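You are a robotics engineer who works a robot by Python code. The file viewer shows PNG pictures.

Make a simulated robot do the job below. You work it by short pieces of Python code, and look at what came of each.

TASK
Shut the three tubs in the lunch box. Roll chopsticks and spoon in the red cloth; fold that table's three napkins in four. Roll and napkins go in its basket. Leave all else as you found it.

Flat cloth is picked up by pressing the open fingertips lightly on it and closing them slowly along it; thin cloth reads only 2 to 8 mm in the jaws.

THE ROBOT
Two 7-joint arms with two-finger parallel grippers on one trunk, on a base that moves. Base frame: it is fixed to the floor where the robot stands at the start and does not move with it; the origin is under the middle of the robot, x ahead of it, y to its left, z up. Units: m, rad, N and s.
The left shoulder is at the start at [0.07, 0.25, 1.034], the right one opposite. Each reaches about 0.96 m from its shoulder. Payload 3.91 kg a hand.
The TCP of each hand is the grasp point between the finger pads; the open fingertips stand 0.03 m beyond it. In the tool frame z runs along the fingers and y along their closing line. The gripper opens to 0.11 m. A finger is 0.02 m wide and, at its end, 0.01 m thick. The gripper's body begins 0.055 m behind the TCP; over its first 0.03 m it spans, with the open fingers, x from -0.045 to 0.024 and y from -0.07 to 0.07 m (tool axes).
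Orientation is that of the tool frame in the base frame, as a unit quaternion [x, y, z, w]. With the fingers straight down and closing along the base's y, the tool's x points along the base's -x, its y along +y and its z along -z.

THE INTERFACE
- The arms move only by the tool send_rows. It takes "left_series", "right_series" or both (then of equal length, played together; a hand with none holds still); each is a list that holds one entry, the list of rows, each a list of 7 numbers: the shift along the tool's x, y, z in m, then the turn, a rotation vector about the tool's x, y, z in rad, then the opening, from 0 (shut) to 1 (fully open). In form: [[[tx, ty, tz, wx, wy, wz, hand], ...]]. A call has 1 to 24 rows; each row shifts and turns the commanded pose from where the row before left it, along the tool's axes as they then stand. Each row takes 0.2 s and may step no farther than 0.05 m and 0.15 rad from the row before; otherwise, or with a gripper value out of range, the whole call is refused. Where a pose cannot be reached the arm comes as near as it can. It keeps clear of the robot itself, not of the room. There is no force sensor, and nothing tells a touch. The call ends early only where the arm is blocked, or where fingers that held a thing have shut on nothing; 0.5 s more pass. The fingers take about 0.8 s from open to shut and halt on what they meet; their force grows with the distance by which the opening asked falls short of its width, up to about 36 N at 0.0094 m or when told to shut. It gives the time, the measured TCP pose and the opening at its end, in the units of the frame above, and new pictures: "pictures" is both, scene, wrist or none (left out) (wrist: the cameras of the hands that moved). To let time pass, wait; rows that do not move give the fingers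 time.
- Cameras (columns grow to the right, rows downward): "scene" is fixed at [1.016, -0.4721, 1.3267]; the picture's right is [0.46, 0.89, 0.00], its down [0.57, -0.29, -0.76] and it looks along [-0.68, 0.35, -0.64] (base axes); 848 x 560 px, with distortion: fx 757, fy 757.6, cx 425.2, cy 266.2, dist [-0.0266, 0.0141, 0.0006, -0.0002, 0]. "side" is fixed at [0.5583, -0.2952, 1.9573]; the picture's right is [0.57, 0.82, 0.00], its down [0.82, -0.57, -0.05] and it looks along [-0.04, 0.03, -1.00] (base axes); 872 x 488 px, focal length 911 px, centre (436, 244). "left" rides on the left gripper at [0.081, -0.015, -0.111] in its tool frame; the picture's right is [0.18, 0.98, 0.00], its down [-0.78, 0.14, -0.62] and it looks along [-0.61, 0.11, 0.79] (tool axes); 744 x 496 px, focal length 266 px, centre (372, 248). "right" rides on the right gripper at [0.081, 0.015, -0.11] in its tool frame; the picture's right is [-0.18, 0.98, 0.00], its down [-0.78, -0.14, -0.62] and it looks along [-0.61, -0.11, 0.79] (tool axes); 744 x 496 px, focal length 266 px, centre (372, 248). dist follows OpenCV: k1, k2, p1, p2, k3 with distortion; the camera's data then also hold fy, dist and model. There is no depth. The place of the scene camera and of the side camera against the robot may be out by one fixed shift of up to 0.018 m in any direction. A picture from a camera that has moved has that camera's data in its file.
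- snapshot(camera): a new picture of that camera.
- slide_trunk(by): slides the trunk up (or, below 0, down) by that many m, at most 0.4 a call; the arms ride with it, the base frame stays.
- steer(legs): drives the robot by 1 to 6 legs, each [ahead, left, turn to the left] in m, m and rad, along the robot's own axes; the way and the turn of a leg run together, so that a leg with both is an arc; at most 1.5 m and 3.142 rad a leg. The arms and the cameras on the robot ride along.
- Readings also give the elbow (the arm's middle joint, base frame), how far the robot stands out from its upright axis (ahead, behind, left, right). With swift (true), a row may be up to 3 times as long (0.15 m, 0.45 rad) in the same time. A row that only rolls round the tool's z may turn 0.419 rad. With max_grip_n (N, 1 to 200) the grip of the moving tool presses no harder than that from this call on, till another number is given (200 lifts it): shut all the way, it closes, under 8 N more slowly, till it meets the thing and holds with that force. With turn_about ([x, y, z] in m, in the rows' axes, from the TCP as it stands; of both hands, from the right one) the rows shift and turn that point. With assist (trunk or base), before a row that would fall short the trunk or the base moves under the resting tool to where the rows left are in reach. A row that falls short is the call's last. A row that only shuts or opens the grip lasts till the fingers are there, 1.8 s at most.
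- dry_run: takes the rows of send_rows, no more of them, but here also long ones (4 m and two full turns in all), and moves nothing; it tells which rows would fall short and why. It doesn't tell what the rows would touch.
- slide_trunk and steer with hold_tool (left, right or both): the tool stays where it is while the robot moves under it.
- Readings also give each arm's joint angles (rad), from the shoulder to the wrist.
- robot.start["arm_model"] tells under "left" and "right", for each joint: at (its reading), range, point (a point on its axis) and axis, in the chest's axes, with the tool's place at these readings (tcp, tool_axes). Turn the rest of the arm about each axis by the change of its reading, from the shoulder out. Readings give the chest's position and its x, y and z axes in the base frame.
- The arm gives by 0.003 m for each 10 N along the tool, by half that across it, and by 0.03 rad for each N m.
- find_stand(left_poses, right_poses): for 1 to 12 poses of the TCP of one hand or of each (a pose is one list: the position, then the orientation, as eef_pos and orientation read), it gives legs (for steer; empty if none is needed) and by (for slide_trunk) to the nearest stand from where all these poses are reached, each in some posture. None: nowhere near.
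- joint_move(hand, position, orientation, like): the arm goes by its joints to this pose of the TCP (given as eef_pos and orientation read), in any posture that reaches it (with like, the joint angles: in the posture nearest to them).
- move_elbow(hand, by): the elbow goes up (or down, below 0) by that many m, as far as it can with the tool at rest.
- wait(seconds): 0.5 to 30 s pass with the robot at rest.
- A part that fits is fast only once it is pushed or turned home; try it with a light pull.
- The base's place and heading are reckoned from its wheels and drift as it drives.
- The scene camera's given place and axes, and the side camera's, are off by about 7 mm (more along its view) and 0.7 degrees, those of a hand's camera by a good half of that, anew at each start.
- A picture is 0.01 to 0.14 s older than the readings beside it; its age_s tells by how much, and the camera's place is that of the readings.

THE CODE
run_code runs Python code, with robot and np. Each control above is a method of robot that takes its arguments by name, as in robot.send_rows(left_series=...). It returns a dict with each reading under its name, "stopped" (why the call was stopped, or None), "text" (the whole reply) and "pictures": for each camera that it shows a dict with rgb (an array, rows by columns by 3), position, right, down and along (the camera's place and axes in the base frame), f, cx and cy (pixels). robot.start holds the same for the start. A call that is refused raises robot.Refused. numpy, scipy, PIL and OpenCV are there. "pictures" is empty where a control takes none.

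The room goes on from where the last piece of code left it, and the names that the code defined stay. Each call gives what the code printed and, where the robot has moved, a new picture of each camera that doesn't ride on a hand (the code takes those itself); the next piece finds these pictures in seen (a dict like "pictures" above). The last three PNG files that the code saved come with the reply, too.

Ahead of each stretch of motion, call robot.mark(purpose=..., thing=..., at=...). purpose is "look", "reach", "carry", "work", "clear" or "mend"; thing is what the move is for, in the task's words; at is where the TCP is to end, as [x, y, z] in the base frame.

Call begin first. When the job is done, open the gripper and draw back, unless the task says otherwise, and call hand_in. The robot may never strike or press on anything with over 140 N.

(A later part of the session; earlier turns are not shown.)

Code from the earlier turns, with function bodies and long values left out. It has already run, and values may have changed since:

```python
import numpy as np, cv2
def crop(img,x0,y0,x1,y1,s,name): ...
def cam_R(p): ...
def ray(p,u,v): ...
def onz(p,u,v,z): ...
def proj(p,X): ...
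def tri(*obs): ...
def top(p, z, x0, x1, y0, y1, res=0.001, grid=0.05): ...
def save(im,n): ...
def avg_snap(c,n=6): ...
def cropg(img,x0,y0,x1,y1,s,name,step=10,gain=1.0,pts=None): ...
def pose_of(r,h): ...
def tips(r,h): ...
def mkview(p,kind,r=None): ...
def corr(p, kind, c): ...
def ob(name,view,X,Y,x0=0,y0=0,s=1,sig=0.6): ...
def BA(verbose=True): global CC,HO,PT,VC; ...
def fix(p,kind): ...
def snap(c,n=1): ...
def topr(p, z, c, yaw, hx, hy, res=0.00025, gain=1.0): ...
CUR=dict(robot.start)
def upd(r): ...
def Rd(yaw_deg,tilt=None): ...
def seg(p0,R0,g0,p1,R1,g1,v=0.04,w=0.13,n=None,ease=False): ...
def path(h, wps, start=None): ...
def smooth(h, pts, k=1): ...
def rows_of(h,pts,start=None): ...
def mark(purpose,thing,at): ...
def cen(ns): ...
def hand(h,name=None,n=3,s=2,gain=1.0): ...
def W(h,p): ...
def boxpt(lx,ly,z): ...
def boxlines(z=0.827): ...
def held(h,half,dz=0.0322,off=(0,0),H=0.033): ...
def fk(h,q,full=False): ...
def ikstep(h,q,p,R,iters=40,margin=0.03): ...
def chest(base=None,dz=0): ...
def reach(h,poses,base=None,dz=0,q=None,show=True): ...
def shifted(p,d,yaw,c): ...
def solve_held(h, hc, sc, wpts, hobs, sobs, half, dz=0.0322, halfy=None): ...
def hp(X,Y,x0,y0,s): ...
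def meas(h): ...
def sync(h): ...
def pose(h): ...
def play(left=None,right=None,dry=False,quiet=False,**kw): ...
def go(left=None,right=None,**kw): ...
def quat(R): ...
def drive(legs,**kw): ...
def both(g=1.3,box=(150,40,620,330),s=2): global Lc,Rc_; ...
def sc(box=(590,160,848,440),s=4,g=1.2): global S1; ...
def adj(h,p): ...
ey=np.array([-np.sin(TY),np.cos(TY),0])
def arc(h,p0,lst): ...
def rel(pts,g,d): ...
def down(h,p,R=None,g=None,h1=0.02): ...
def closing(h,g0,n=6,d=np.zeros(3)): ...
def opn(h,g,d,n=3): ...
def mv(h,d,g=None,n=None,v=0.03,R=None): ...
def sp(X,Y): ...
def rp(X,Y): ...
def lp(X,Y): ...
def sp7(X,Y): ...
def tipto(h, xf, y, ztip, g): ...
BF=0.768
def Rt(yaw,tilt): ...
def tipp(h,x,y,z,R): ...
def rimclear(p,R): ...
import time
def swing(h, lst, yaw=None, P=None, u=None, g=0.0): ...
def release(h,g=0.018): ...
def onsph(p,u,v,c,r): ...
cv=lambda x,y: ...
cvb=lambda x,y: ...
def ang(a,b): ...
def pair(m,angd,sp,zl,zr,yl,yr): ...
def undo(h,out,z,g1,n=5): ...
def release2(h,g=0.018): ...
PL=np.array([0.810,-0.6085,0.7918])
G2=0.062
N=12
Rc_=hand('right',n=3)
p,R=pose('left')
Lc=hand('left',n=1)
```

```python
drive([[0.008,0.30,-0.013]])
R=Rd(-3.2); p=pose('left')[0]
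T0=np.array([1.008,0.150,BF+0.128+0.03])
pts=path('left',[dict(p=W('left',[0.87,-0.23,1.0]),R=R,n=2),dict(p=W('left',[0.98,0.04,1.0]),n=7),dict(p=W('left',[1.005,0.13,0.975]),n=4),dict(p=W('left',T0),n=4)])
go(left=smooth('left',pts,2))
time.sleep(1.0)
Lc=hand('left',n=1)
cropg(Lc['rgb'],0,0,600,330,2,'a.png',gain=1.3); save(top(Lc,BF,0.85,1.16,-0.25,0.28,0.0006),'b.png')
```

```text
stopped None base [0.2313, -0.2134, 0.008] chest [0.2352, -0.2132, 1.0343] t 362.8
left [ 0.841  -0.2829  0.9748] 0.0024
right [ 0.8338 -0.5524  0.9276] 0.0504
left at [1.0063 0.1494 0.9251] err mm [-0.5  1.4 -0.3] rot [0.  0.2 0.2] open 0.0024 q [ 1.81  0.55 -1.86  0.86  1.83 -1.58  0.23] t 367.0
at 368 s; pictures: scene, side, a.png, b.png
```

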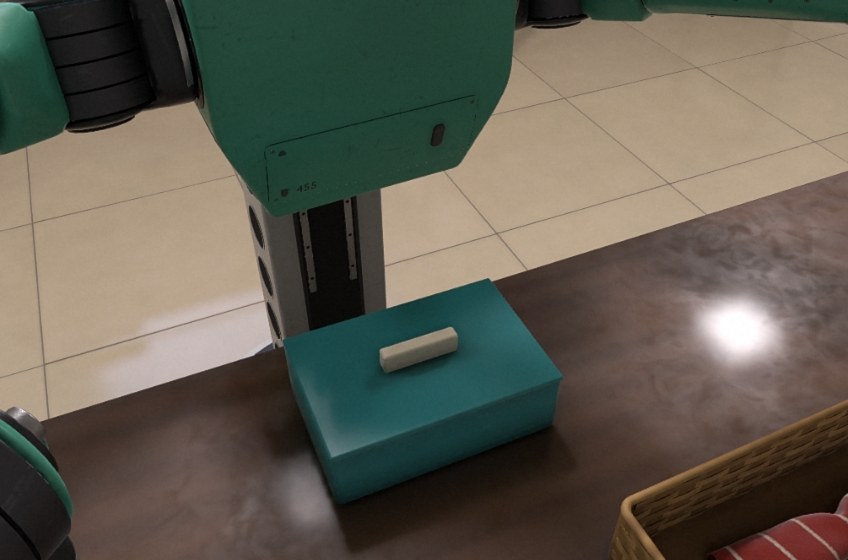

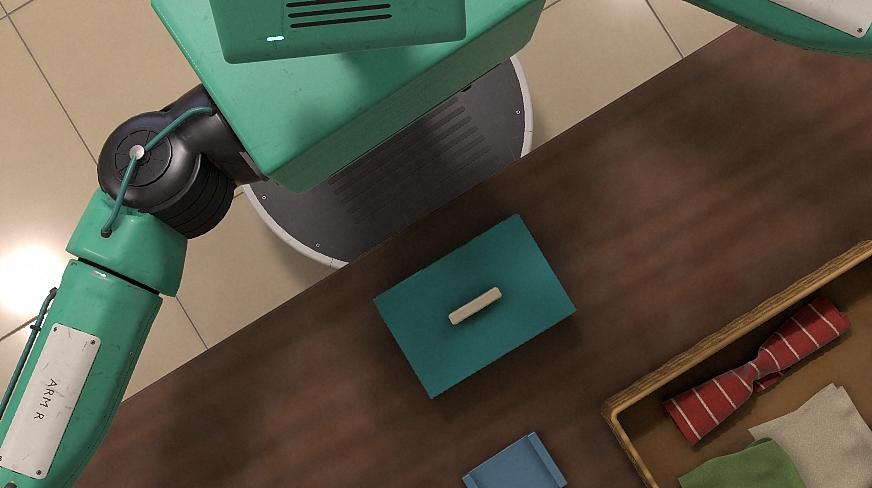

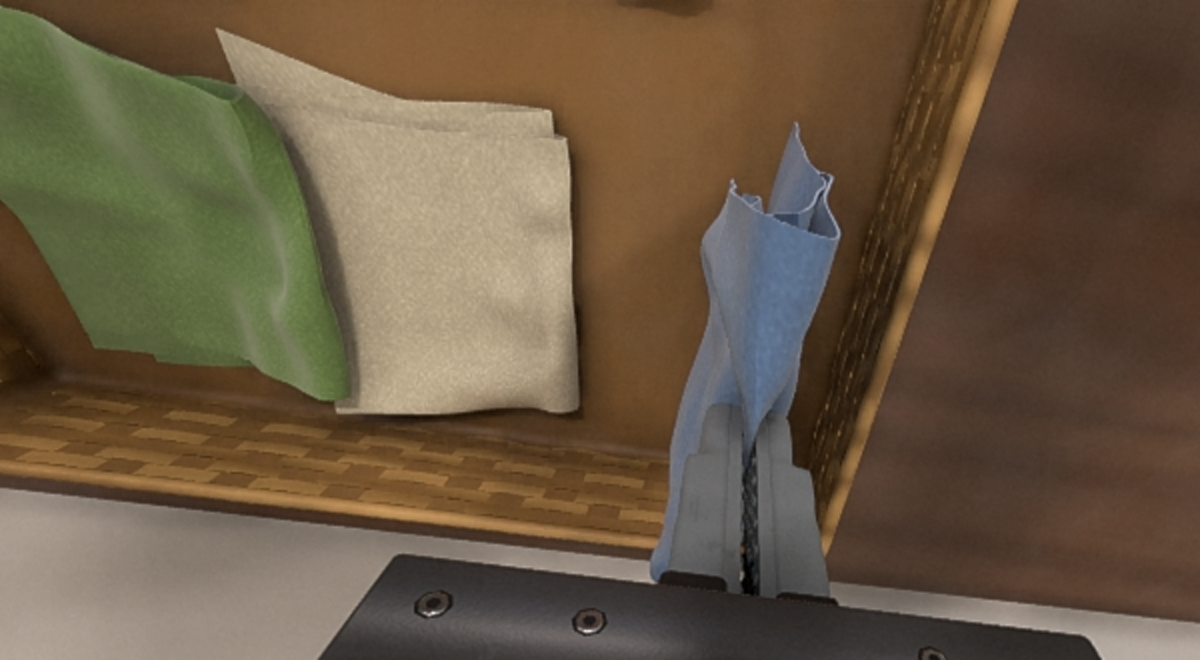

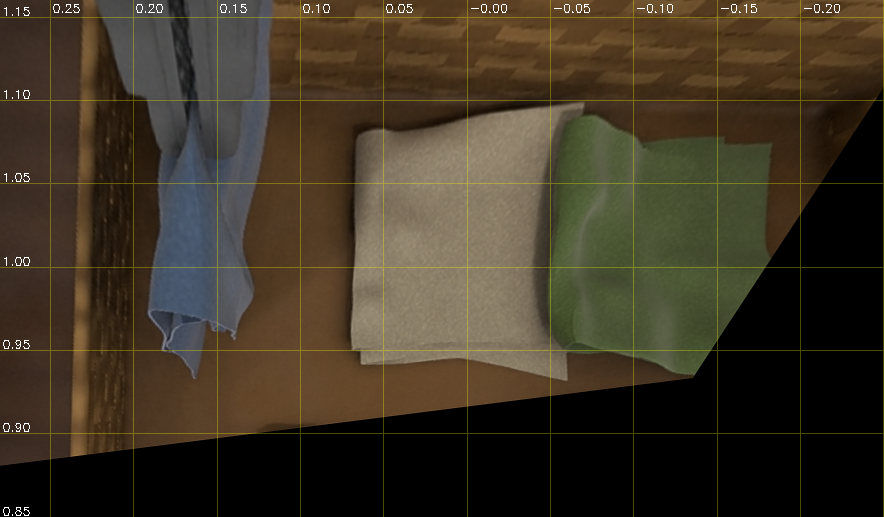

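```python
Pb=W('left',[1.010,0.186,BF-0.002+0.03])
LG=[(0.022,0.124,0),(0.008,0.118,0),(0.0,0.114,0),(0.0,0.111,0),(0.004,0.106,0),(0.013,0.100,-3),(0.026,0.092,-8),(0.041,0.082,-14),(0.057,0.070,-21),(0.072,0.057,-27),(0.086,0.044,-32),(0.098,0.033,-36),(0.107,0.026,-38),(0.113,0.023,-38)]
pts=swing('left',LG,yaw=-3.2,P=Pb,u=-ey)
mark('carry','blue napkin',pts[-1][0])
go(left=pts)
Lc=hand('left',n=2)
cropg(Lc['rgb'],180,0,660,330,2.5,'a.png',gain=1.4); save(top(Lc,BF,0.88,1.14,-0.08,0.26,0.0005),'b.png')
```

```text
left at [1.     0.053  0.8119] err mm [-0.8  0.3 -0.2] rot [ 0.1 -0.1  0.1] open 0.0024 q [ 1.72  0.24 -2.15  0.97  1.46 -1.6   0.64] t 370.8
at 371 s; pictures: scene, side, a.png, b.png
```

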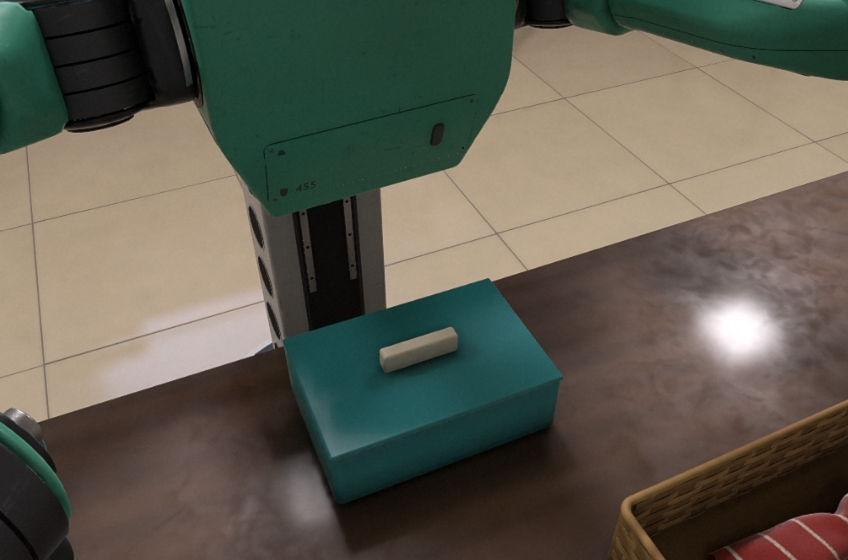

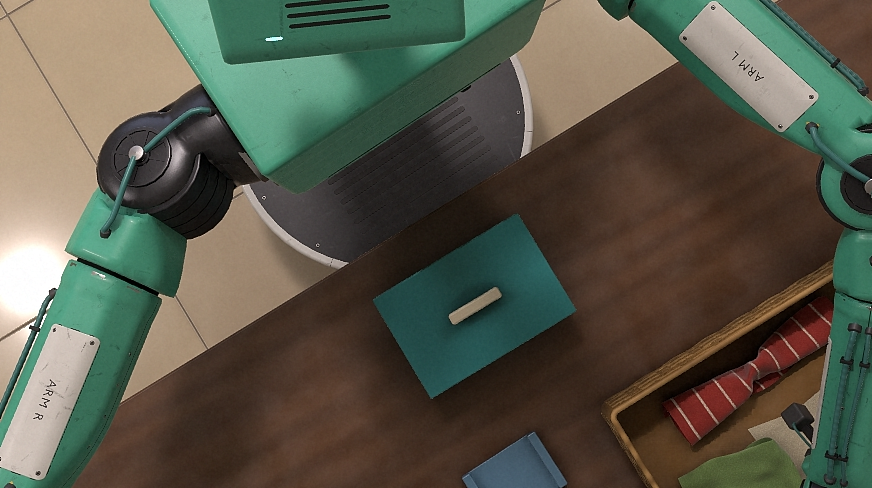

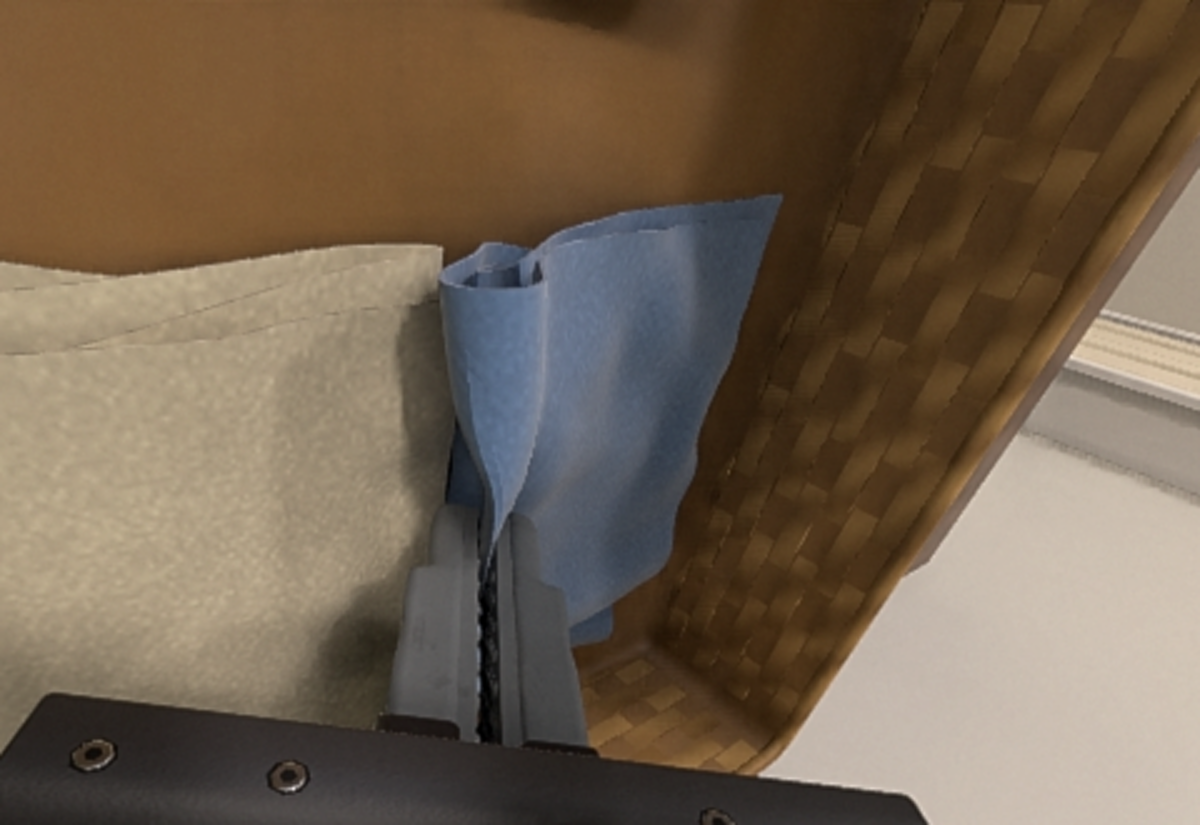

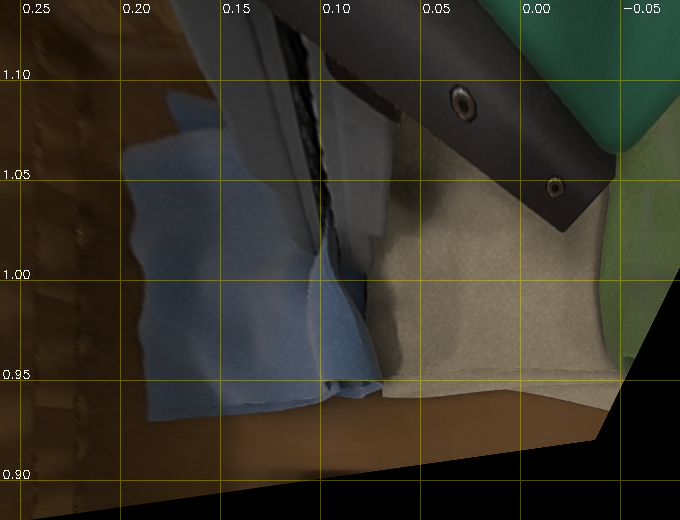

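```python
pts=swing('left',[(0.118,0.024,-38),(0.123,0.024,-38),(0.128,0.023,-38)],yaw=-3.2,P=Pb,u=-ey)
go(left=pts)
Lc=hand('left',n=2); A=cropg(Lc['rgb'],300,50,520,280,3.5,None,gain=1.5)
p,R=pose('left'); u=-ey
b=[(p+u*0.001+[0,0,0.002],R,0.012),(p+u*0.004+[0,0,0.004],R,0.018),(p+u*0.014+[0,0,0.007],R,0.018),(p+u*0.028+[0,0,0.016],R,0.018),(p+u*0.040+[0,0,0.04],R,0.02)]
b+=path('left',[dict(p=W('left',[0.995,0.03,0.93]),R=Rd(-3),g=0.04,n=6)],start=b[-1])
mark('clear','blue napkin',b[-1][0])
go(left=smooth('left',b))
Lc=hand('left',n=4)
save(A,'c.png'); cropg(Lc['rgb'],100,0,640,260,2.6,'a.png',gain=1.4); save(top(Lc,BF+0.005,0.88,1.14,-0.24,0.24,0.0004),'b.png')
```

```text
left at [0.9994 0.0378 0.8124] err mm [-0.4  0.   0.3] rot [ 0.1 -0.1  0.1] open 0.0024 q [ 1.71  0.22 -2.13  0.96  1.46 -1.61  0.65] t 371.8
left at [0.9938 0.0292 0.9299] err mm [0.  1.2 0.5] rot [ 0.   0.1 -0.1] open 0.0396 q [ 1.81  0.45 -1.82  1.    1.83 -1.57  0.47] t 374.5
at 374 s; pictures: scene, side, c.png, a.png, b.png
```

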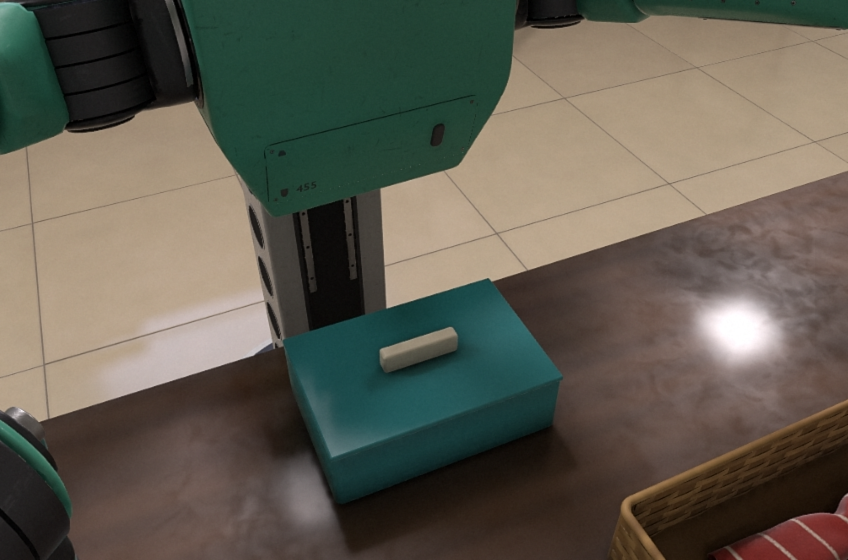

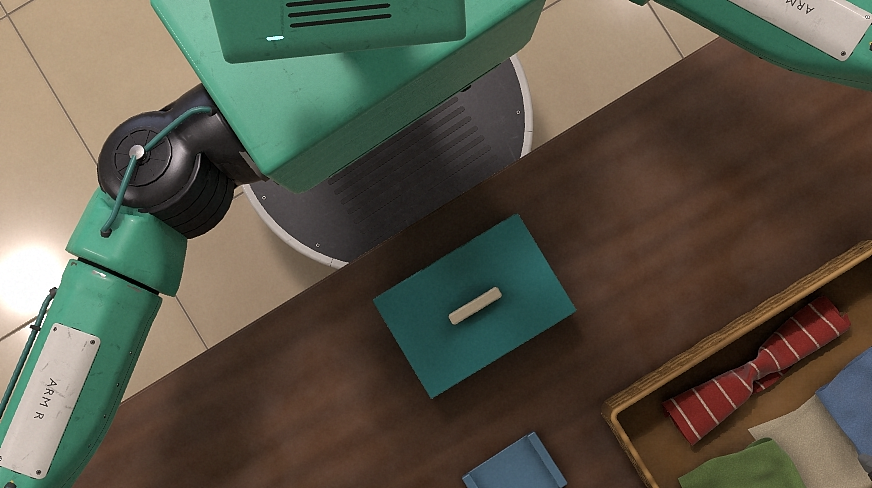

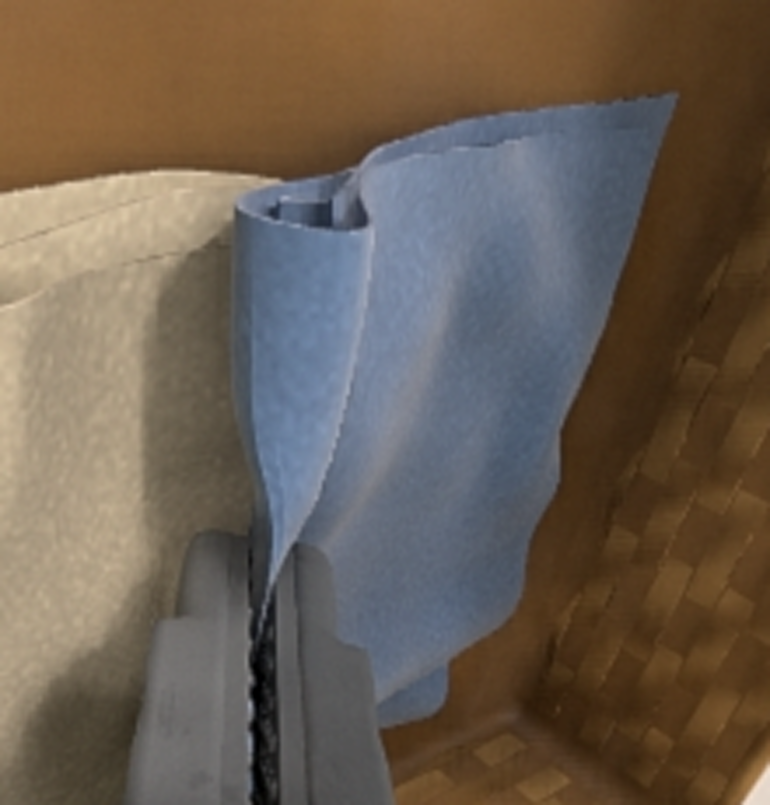

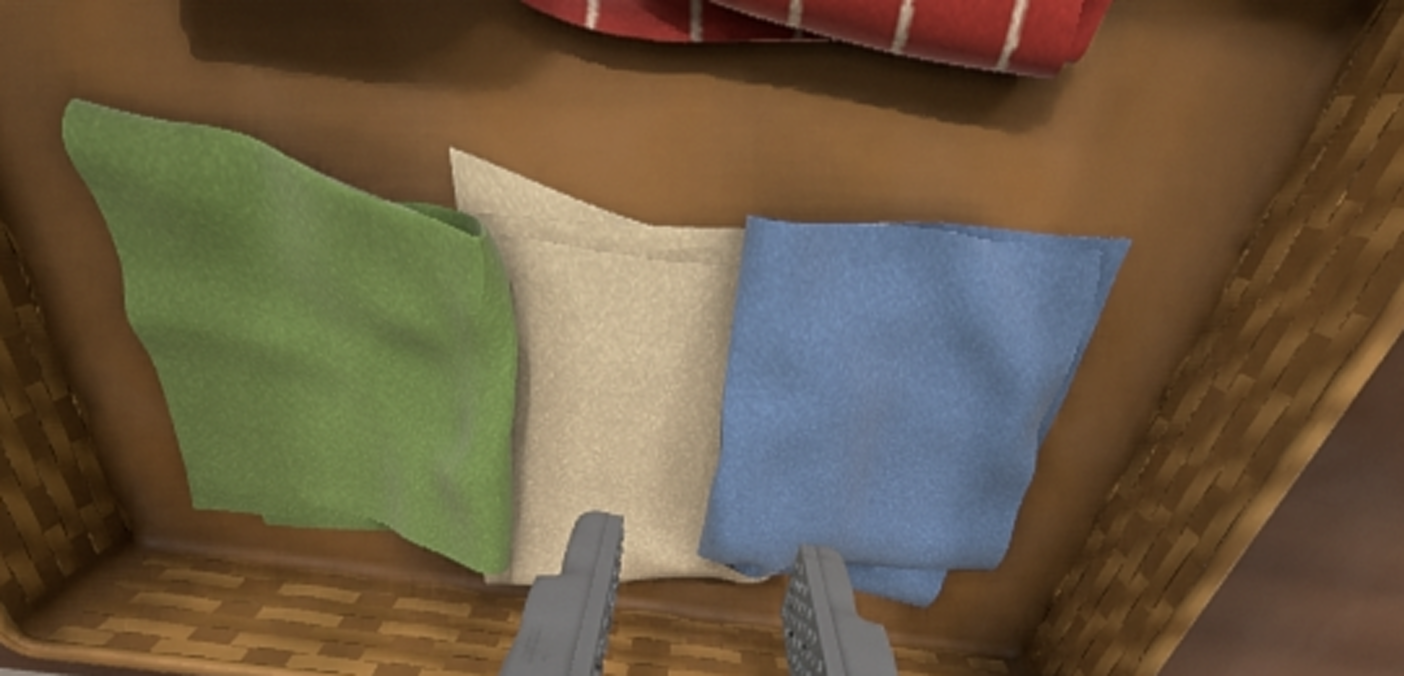

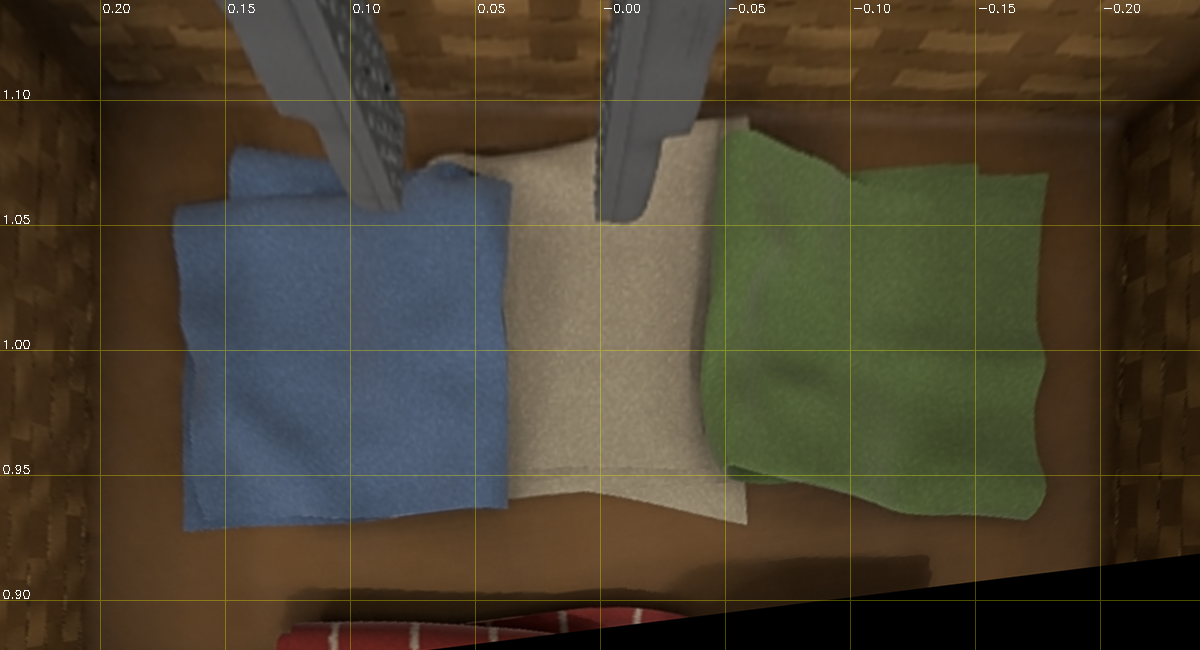

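```python
import linecache
fn=play.__code__.co_filename; print(fn, swing.__code__.co_filename)
mine=[k for k in linecache.cache if k.rstrip('0123456789>.py')==fn.rstrip('0123456789>.py')]
print(len(mine))
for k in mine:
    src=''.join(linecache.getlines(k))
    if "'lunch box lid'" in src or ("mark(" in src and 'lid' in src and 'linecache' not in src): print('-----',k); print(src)
S1=snap('scene',4); cropg(S1['rgb'],270,265,580,515,4,'a.png',gain=1.6)
```

```text
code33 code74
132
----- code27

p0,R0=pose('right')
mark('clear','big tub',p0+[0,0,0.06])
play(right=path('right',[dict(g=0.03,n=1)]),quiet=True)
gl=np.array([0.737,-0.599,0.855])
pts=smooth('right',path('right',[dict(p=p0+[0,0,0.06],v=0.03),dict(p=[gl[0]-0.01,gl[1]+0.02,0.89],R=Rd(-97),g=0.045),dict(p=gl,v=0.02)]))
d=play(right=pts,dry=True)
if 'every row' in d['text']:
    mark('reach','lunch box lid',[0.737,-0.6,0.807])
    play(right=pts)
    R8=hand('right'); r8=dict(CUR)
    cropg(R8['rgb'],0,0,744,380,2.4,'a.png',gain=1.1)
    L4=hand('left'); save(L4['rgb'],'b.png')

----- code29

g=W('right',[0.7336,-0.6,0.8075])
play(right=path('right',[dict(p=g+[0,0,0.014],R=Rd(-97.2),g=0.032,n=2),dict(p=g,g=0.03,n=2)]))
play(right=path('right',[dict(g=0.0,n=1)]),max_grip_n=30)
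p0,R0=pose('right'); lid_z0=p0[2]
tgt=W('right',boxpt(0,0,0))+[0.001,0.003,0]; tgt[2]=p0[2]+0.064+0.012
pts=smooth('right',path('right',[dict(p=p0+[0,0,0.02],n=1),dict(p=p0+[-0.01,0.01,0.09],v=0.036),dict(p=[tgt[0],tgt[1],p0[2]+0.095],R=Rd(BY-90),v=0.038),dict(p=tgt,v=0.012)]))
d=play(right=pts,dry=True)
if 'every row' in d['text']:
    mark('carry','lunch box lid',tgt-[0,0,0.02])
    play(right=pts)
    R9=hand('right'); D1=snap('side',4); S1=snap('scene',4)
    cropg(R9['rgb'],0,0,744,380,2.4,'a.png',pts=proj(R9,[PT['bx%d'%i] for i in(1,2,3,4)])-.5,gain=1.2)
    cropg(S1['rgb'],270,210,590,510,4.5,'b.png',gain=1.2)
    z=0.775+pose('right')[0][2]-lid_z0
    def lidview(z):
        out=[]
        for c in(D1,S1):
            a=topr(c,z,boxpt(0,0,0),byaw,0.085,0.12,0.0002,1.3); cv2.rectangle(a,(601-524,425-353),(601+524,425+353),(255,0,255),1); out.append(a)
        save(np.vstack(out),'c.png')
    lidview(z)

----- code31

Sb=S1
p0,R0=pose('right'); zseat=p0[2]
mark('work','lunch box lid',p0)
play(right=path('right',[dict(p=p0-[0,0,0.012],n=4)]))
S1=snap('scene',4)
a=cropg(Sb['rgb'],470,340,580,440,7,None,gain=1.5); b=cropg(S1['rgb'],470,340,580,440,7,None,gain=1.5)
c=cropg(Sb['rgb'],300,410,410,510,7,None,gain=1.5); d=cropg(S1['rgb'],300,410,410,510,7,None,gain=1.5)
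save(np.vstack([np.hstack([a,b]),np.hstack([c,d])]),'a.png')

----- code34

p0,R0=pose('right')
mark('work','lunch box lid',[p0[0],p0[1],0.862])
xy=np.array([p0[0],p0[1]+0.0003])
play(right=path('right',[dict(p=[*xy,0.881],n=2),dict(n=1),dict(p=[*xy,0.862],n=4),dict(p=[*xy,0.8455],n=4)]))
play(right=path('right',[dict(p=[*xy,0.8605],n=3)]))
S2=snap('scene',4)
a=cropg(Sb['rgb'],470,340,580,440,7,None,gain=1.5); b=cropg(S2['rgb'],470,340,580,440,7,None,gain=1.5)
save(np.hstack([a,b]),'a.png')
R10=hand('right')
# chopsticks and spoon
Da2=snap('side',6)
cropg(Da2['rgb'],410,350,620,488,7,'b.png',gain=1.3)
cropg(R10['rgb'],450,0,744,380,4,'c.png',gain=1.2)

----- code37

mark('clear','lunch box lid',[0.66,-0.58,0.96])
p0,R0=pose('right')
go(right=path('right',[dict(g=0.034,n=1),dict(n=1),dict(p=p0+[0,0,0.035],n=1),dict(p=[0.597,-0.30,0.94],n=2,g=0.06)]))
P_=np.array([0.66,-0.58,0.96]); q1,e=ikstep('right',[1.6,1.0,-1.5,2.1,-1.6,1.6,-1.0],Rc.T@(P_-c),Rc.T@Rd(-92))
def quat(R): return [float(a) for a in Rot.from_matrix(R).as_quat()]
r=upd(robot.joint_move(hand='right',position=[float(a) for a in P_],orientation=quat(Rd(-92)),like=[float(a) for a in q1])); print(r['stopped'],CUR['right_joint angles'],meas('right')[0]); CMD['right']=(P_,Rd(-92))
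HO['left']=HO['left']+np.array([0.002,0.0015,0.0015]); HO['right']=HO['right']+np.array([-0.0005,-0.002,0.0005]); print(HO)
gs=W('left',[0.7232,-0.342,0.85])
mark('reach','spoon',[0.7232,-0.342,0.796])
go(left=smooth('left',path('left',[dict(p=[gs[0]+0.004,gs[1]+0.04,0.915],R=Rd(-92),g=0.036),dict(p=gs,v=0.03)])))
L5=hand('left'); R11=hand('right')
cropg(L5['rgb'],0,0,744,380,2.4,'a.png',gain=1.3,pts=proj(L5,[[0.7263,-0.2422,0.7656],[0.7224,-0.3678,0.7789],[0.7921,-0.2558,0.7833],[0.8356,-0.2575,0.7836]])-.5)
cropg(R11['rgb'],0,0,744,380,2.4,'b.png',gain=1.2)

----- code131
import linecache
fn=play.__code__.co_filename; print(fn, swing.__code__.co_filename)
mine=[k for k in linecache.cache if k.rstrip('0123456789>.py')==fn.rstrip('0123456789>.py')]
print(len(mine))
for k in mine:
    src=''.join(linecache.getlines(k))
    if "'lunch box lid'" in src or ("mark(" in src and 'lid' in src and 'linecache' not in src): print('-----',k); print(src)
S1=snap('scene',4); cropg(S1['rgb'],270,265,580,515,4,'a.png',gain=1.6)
at 374 s; pictures: a.png
```

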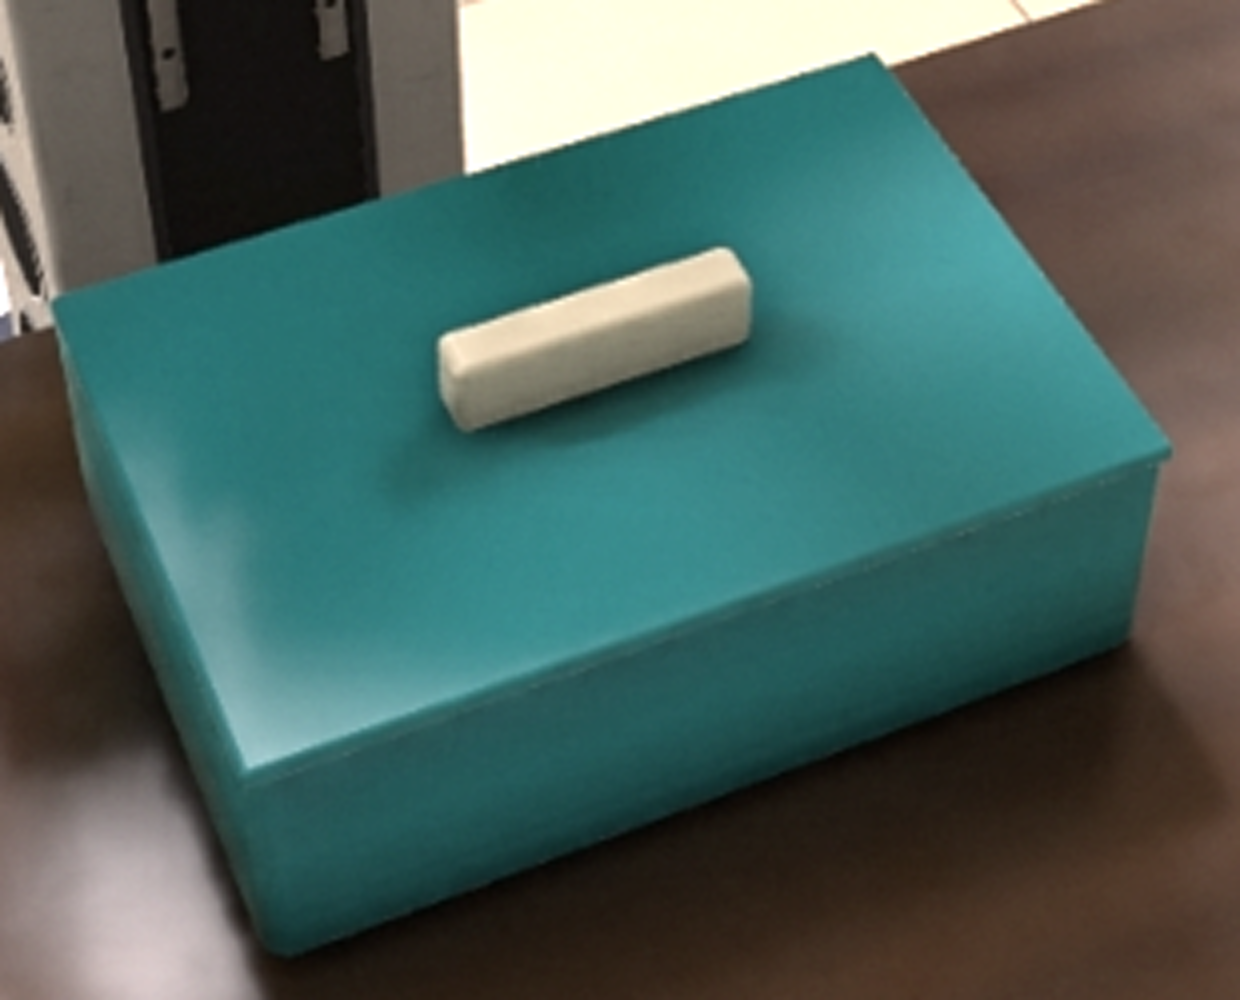

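```python
Lc=hand('left',n=6); D2=snap('side',8)
cropg(D2['rgb'],600,240,872,488,5,'a.png',gain=1.5)
cropg(Lc['rgb'],110,20,330,240,5,'b.png',gain=1.6)
cropg(Lc['rgb'],340,60,560,250,5,'c.png',gain=1.8)
c1=lambda x,y:(100+(x+.5)/2.6-.5,(y+.5)/2.6-.5)
c5=lambda x,y:(600+(x+.5)/5-.5,240+(y+.5)/5-.5)
print(Lc['position'] if 'position' in Lc else Lc.keys())
```

```text
[0.9107 0.0208 1.0408]
at 374 s; pictures: a.png, b.png, c.png
```

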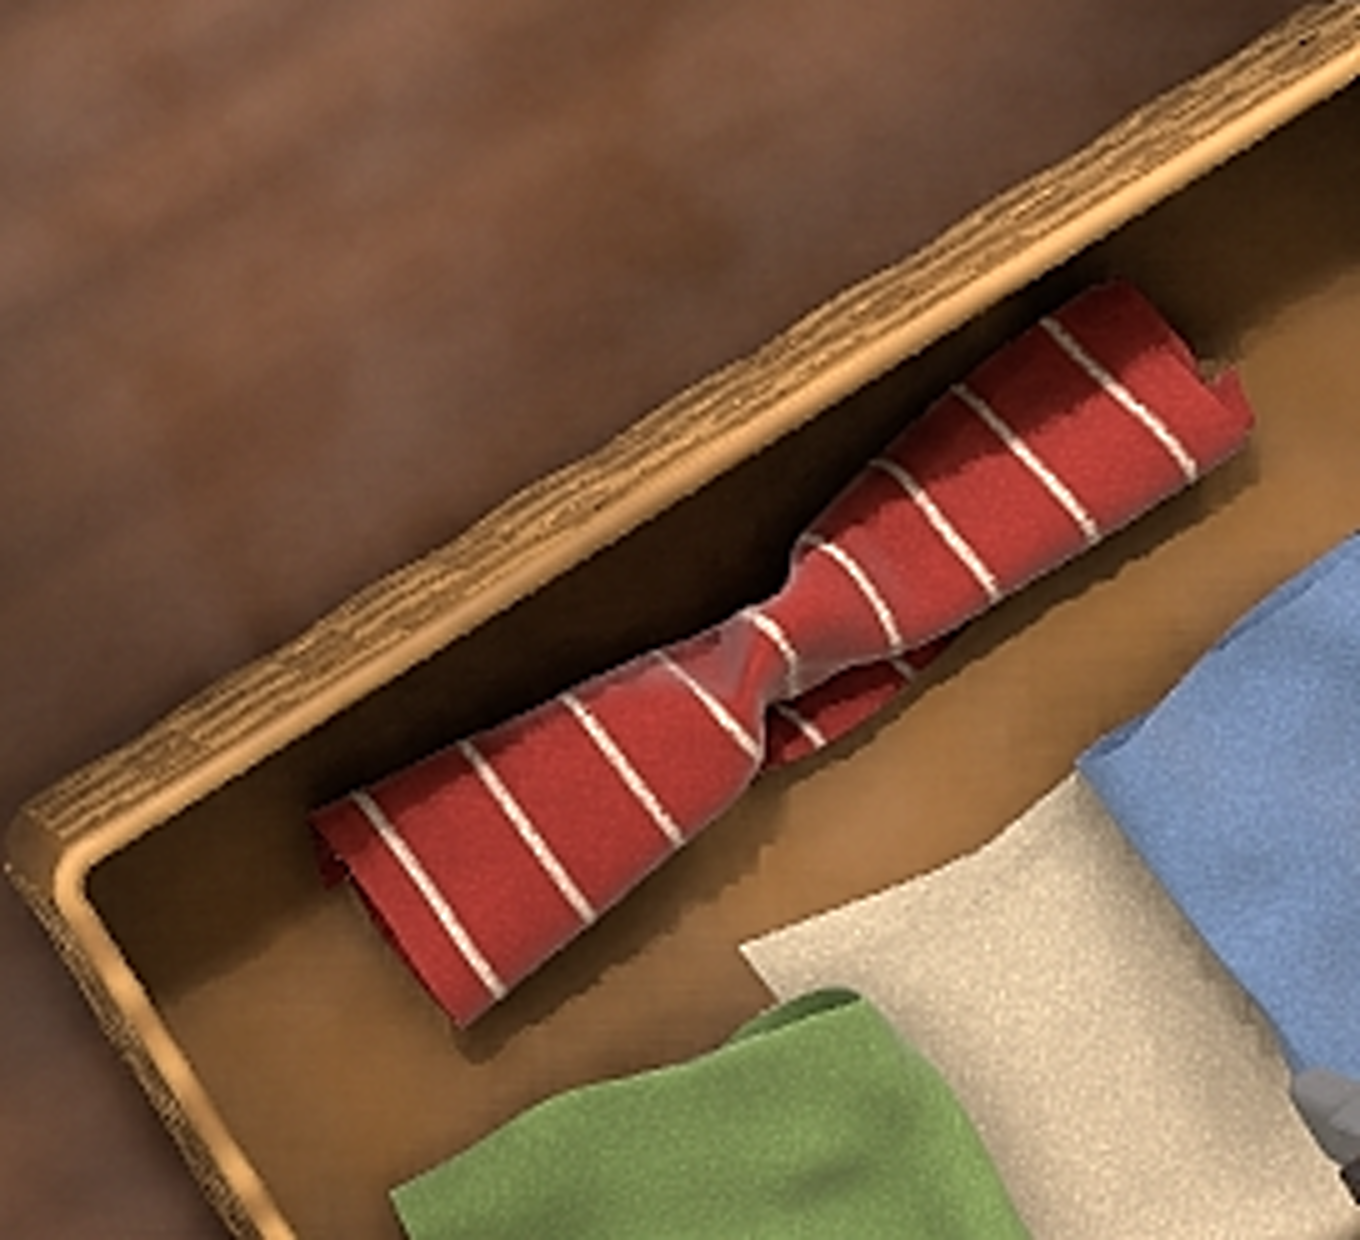

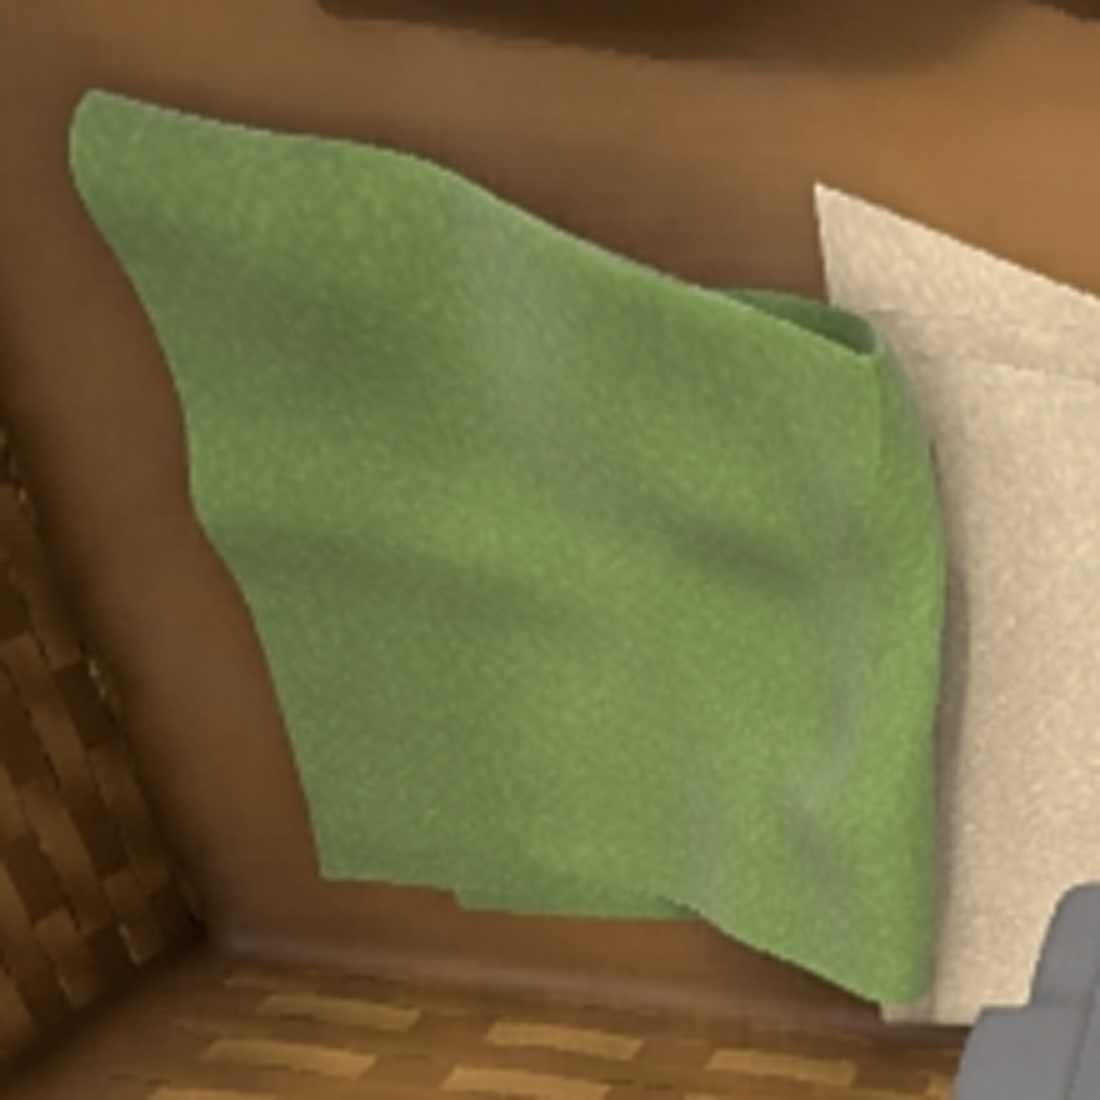

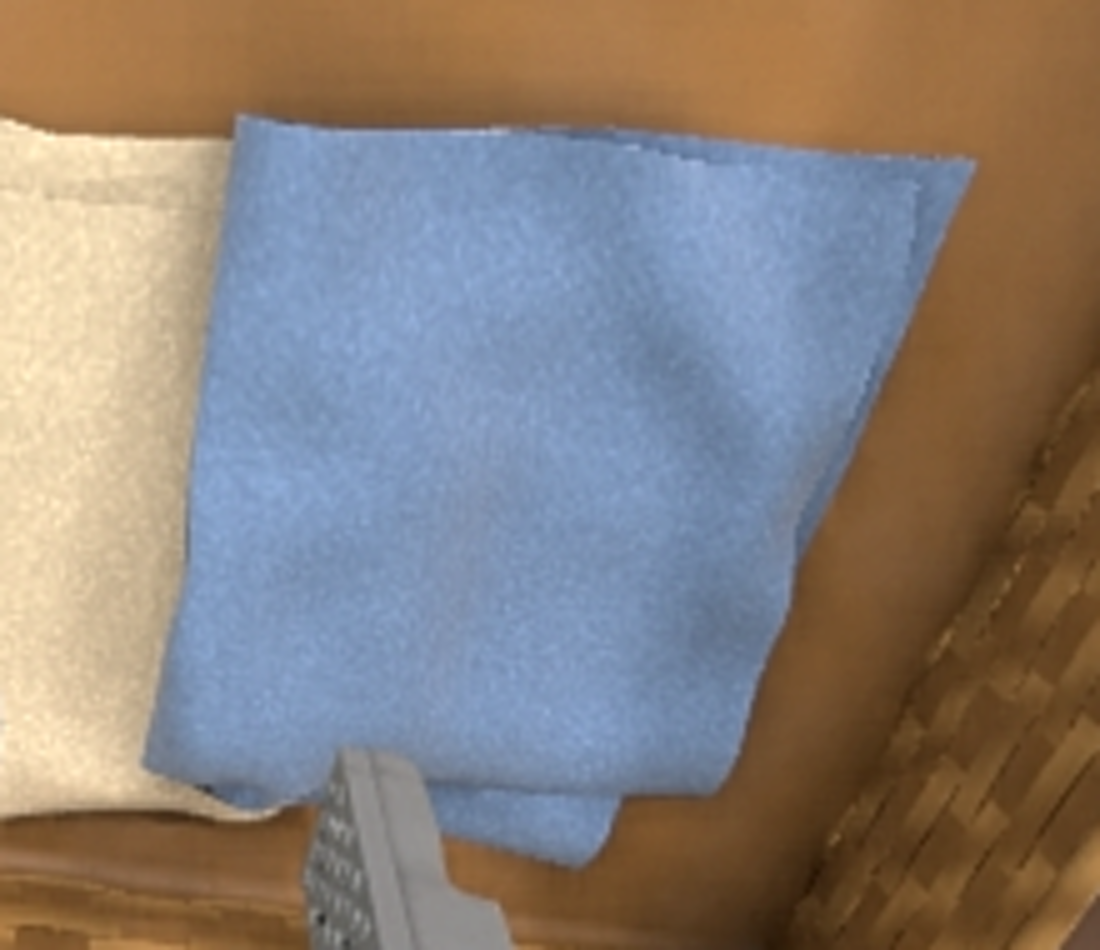

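```python
mark('clear','basket',[0.74,0.10,1.0])
go(left=smooth('left',path('left',[dict(p=[0.95,0.04,0.98],g=0.07,n=3),dict(p=[0.76,0.10,1.0],g=0.10,n=6)])),right=path('right',[dict(p=[0.72,-0.56,1.0],g=0.10,n=9)]))
Lc=hand('left',n=4)
cropg(Lc['rgb'],60,60,640,330,2.5,'a.png',gain=1.3)
D3=snap('side',4); st=robot.start['pictures']['side']['rgb']
save(np.hstack([st[200:488,350:872],D3['rgb'][200:488,350:872]]),'b.png')
print(CUR['left_opening'],CUR['right_opening'])
```

```text
left at [0.7594 0.1004 1.0007] err mm [-0.6  0.4  0.7] rot [-0.  -0.1  0. ] open 0.0996 q [ 2.06  1.01 -1.78  1.88  1.88 -1.69  0.81] t 377.4
right at [ 0.7192 -0.5598  1.0005] err mm [-0.8  0.2  0.5] rot [-0.2 -0.2 -0. ] open 0.1004 q [ 1.99  1.16 -1.64  1.99 -1.29  1.78  2.4 ] t 377.4
0.0996 0.1004
at 377 s; pictures: scene, side, a.png, b.png
```

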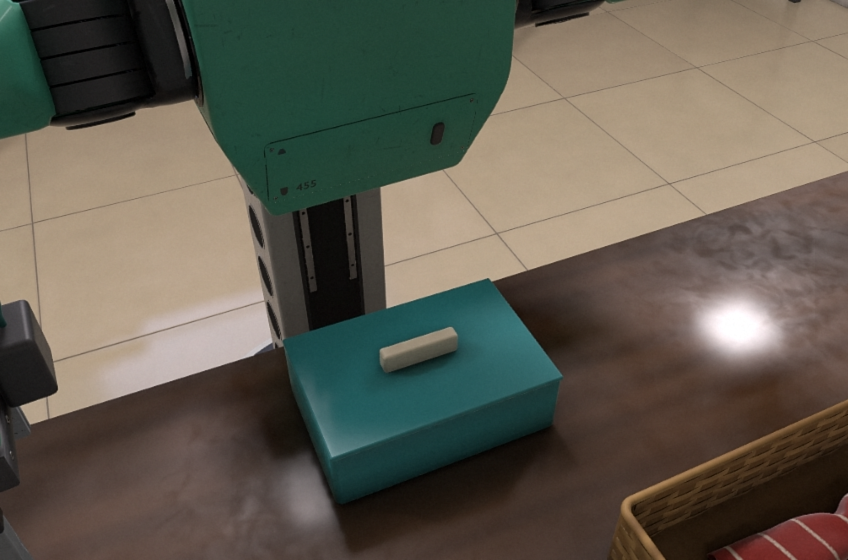

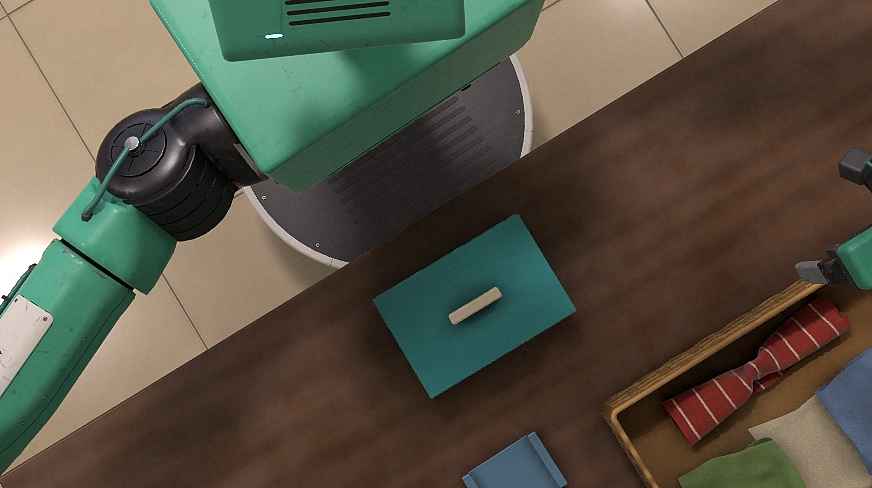

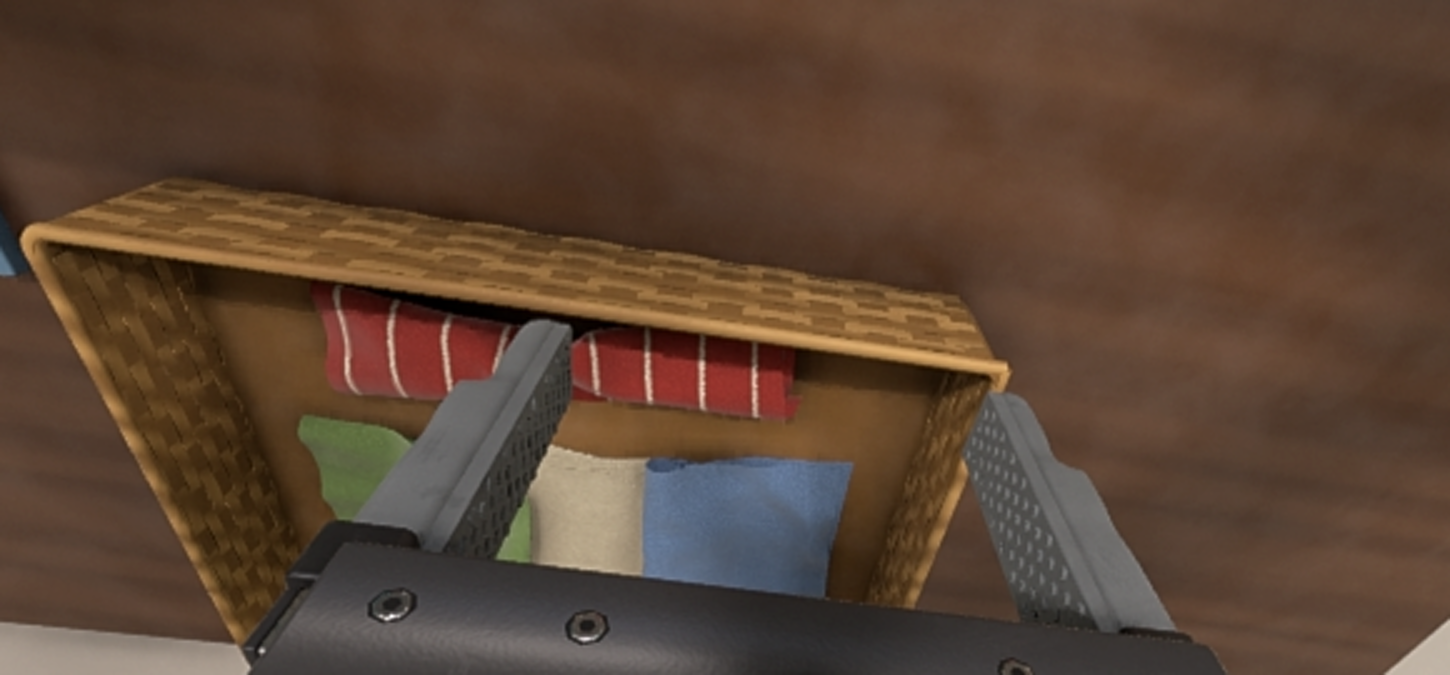

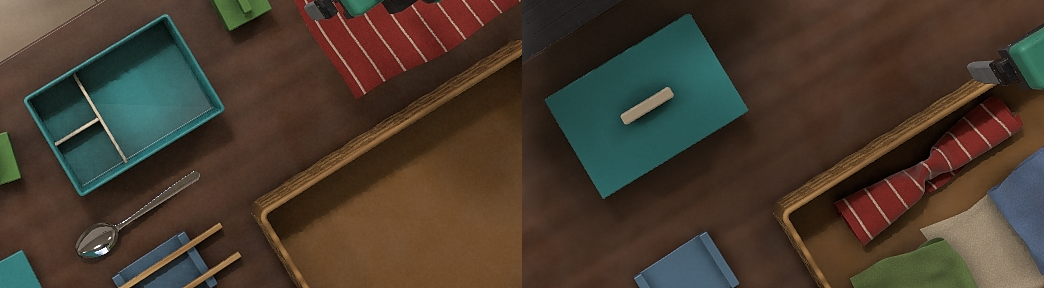

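Request:
hand_in()

```text
Handed in.
```

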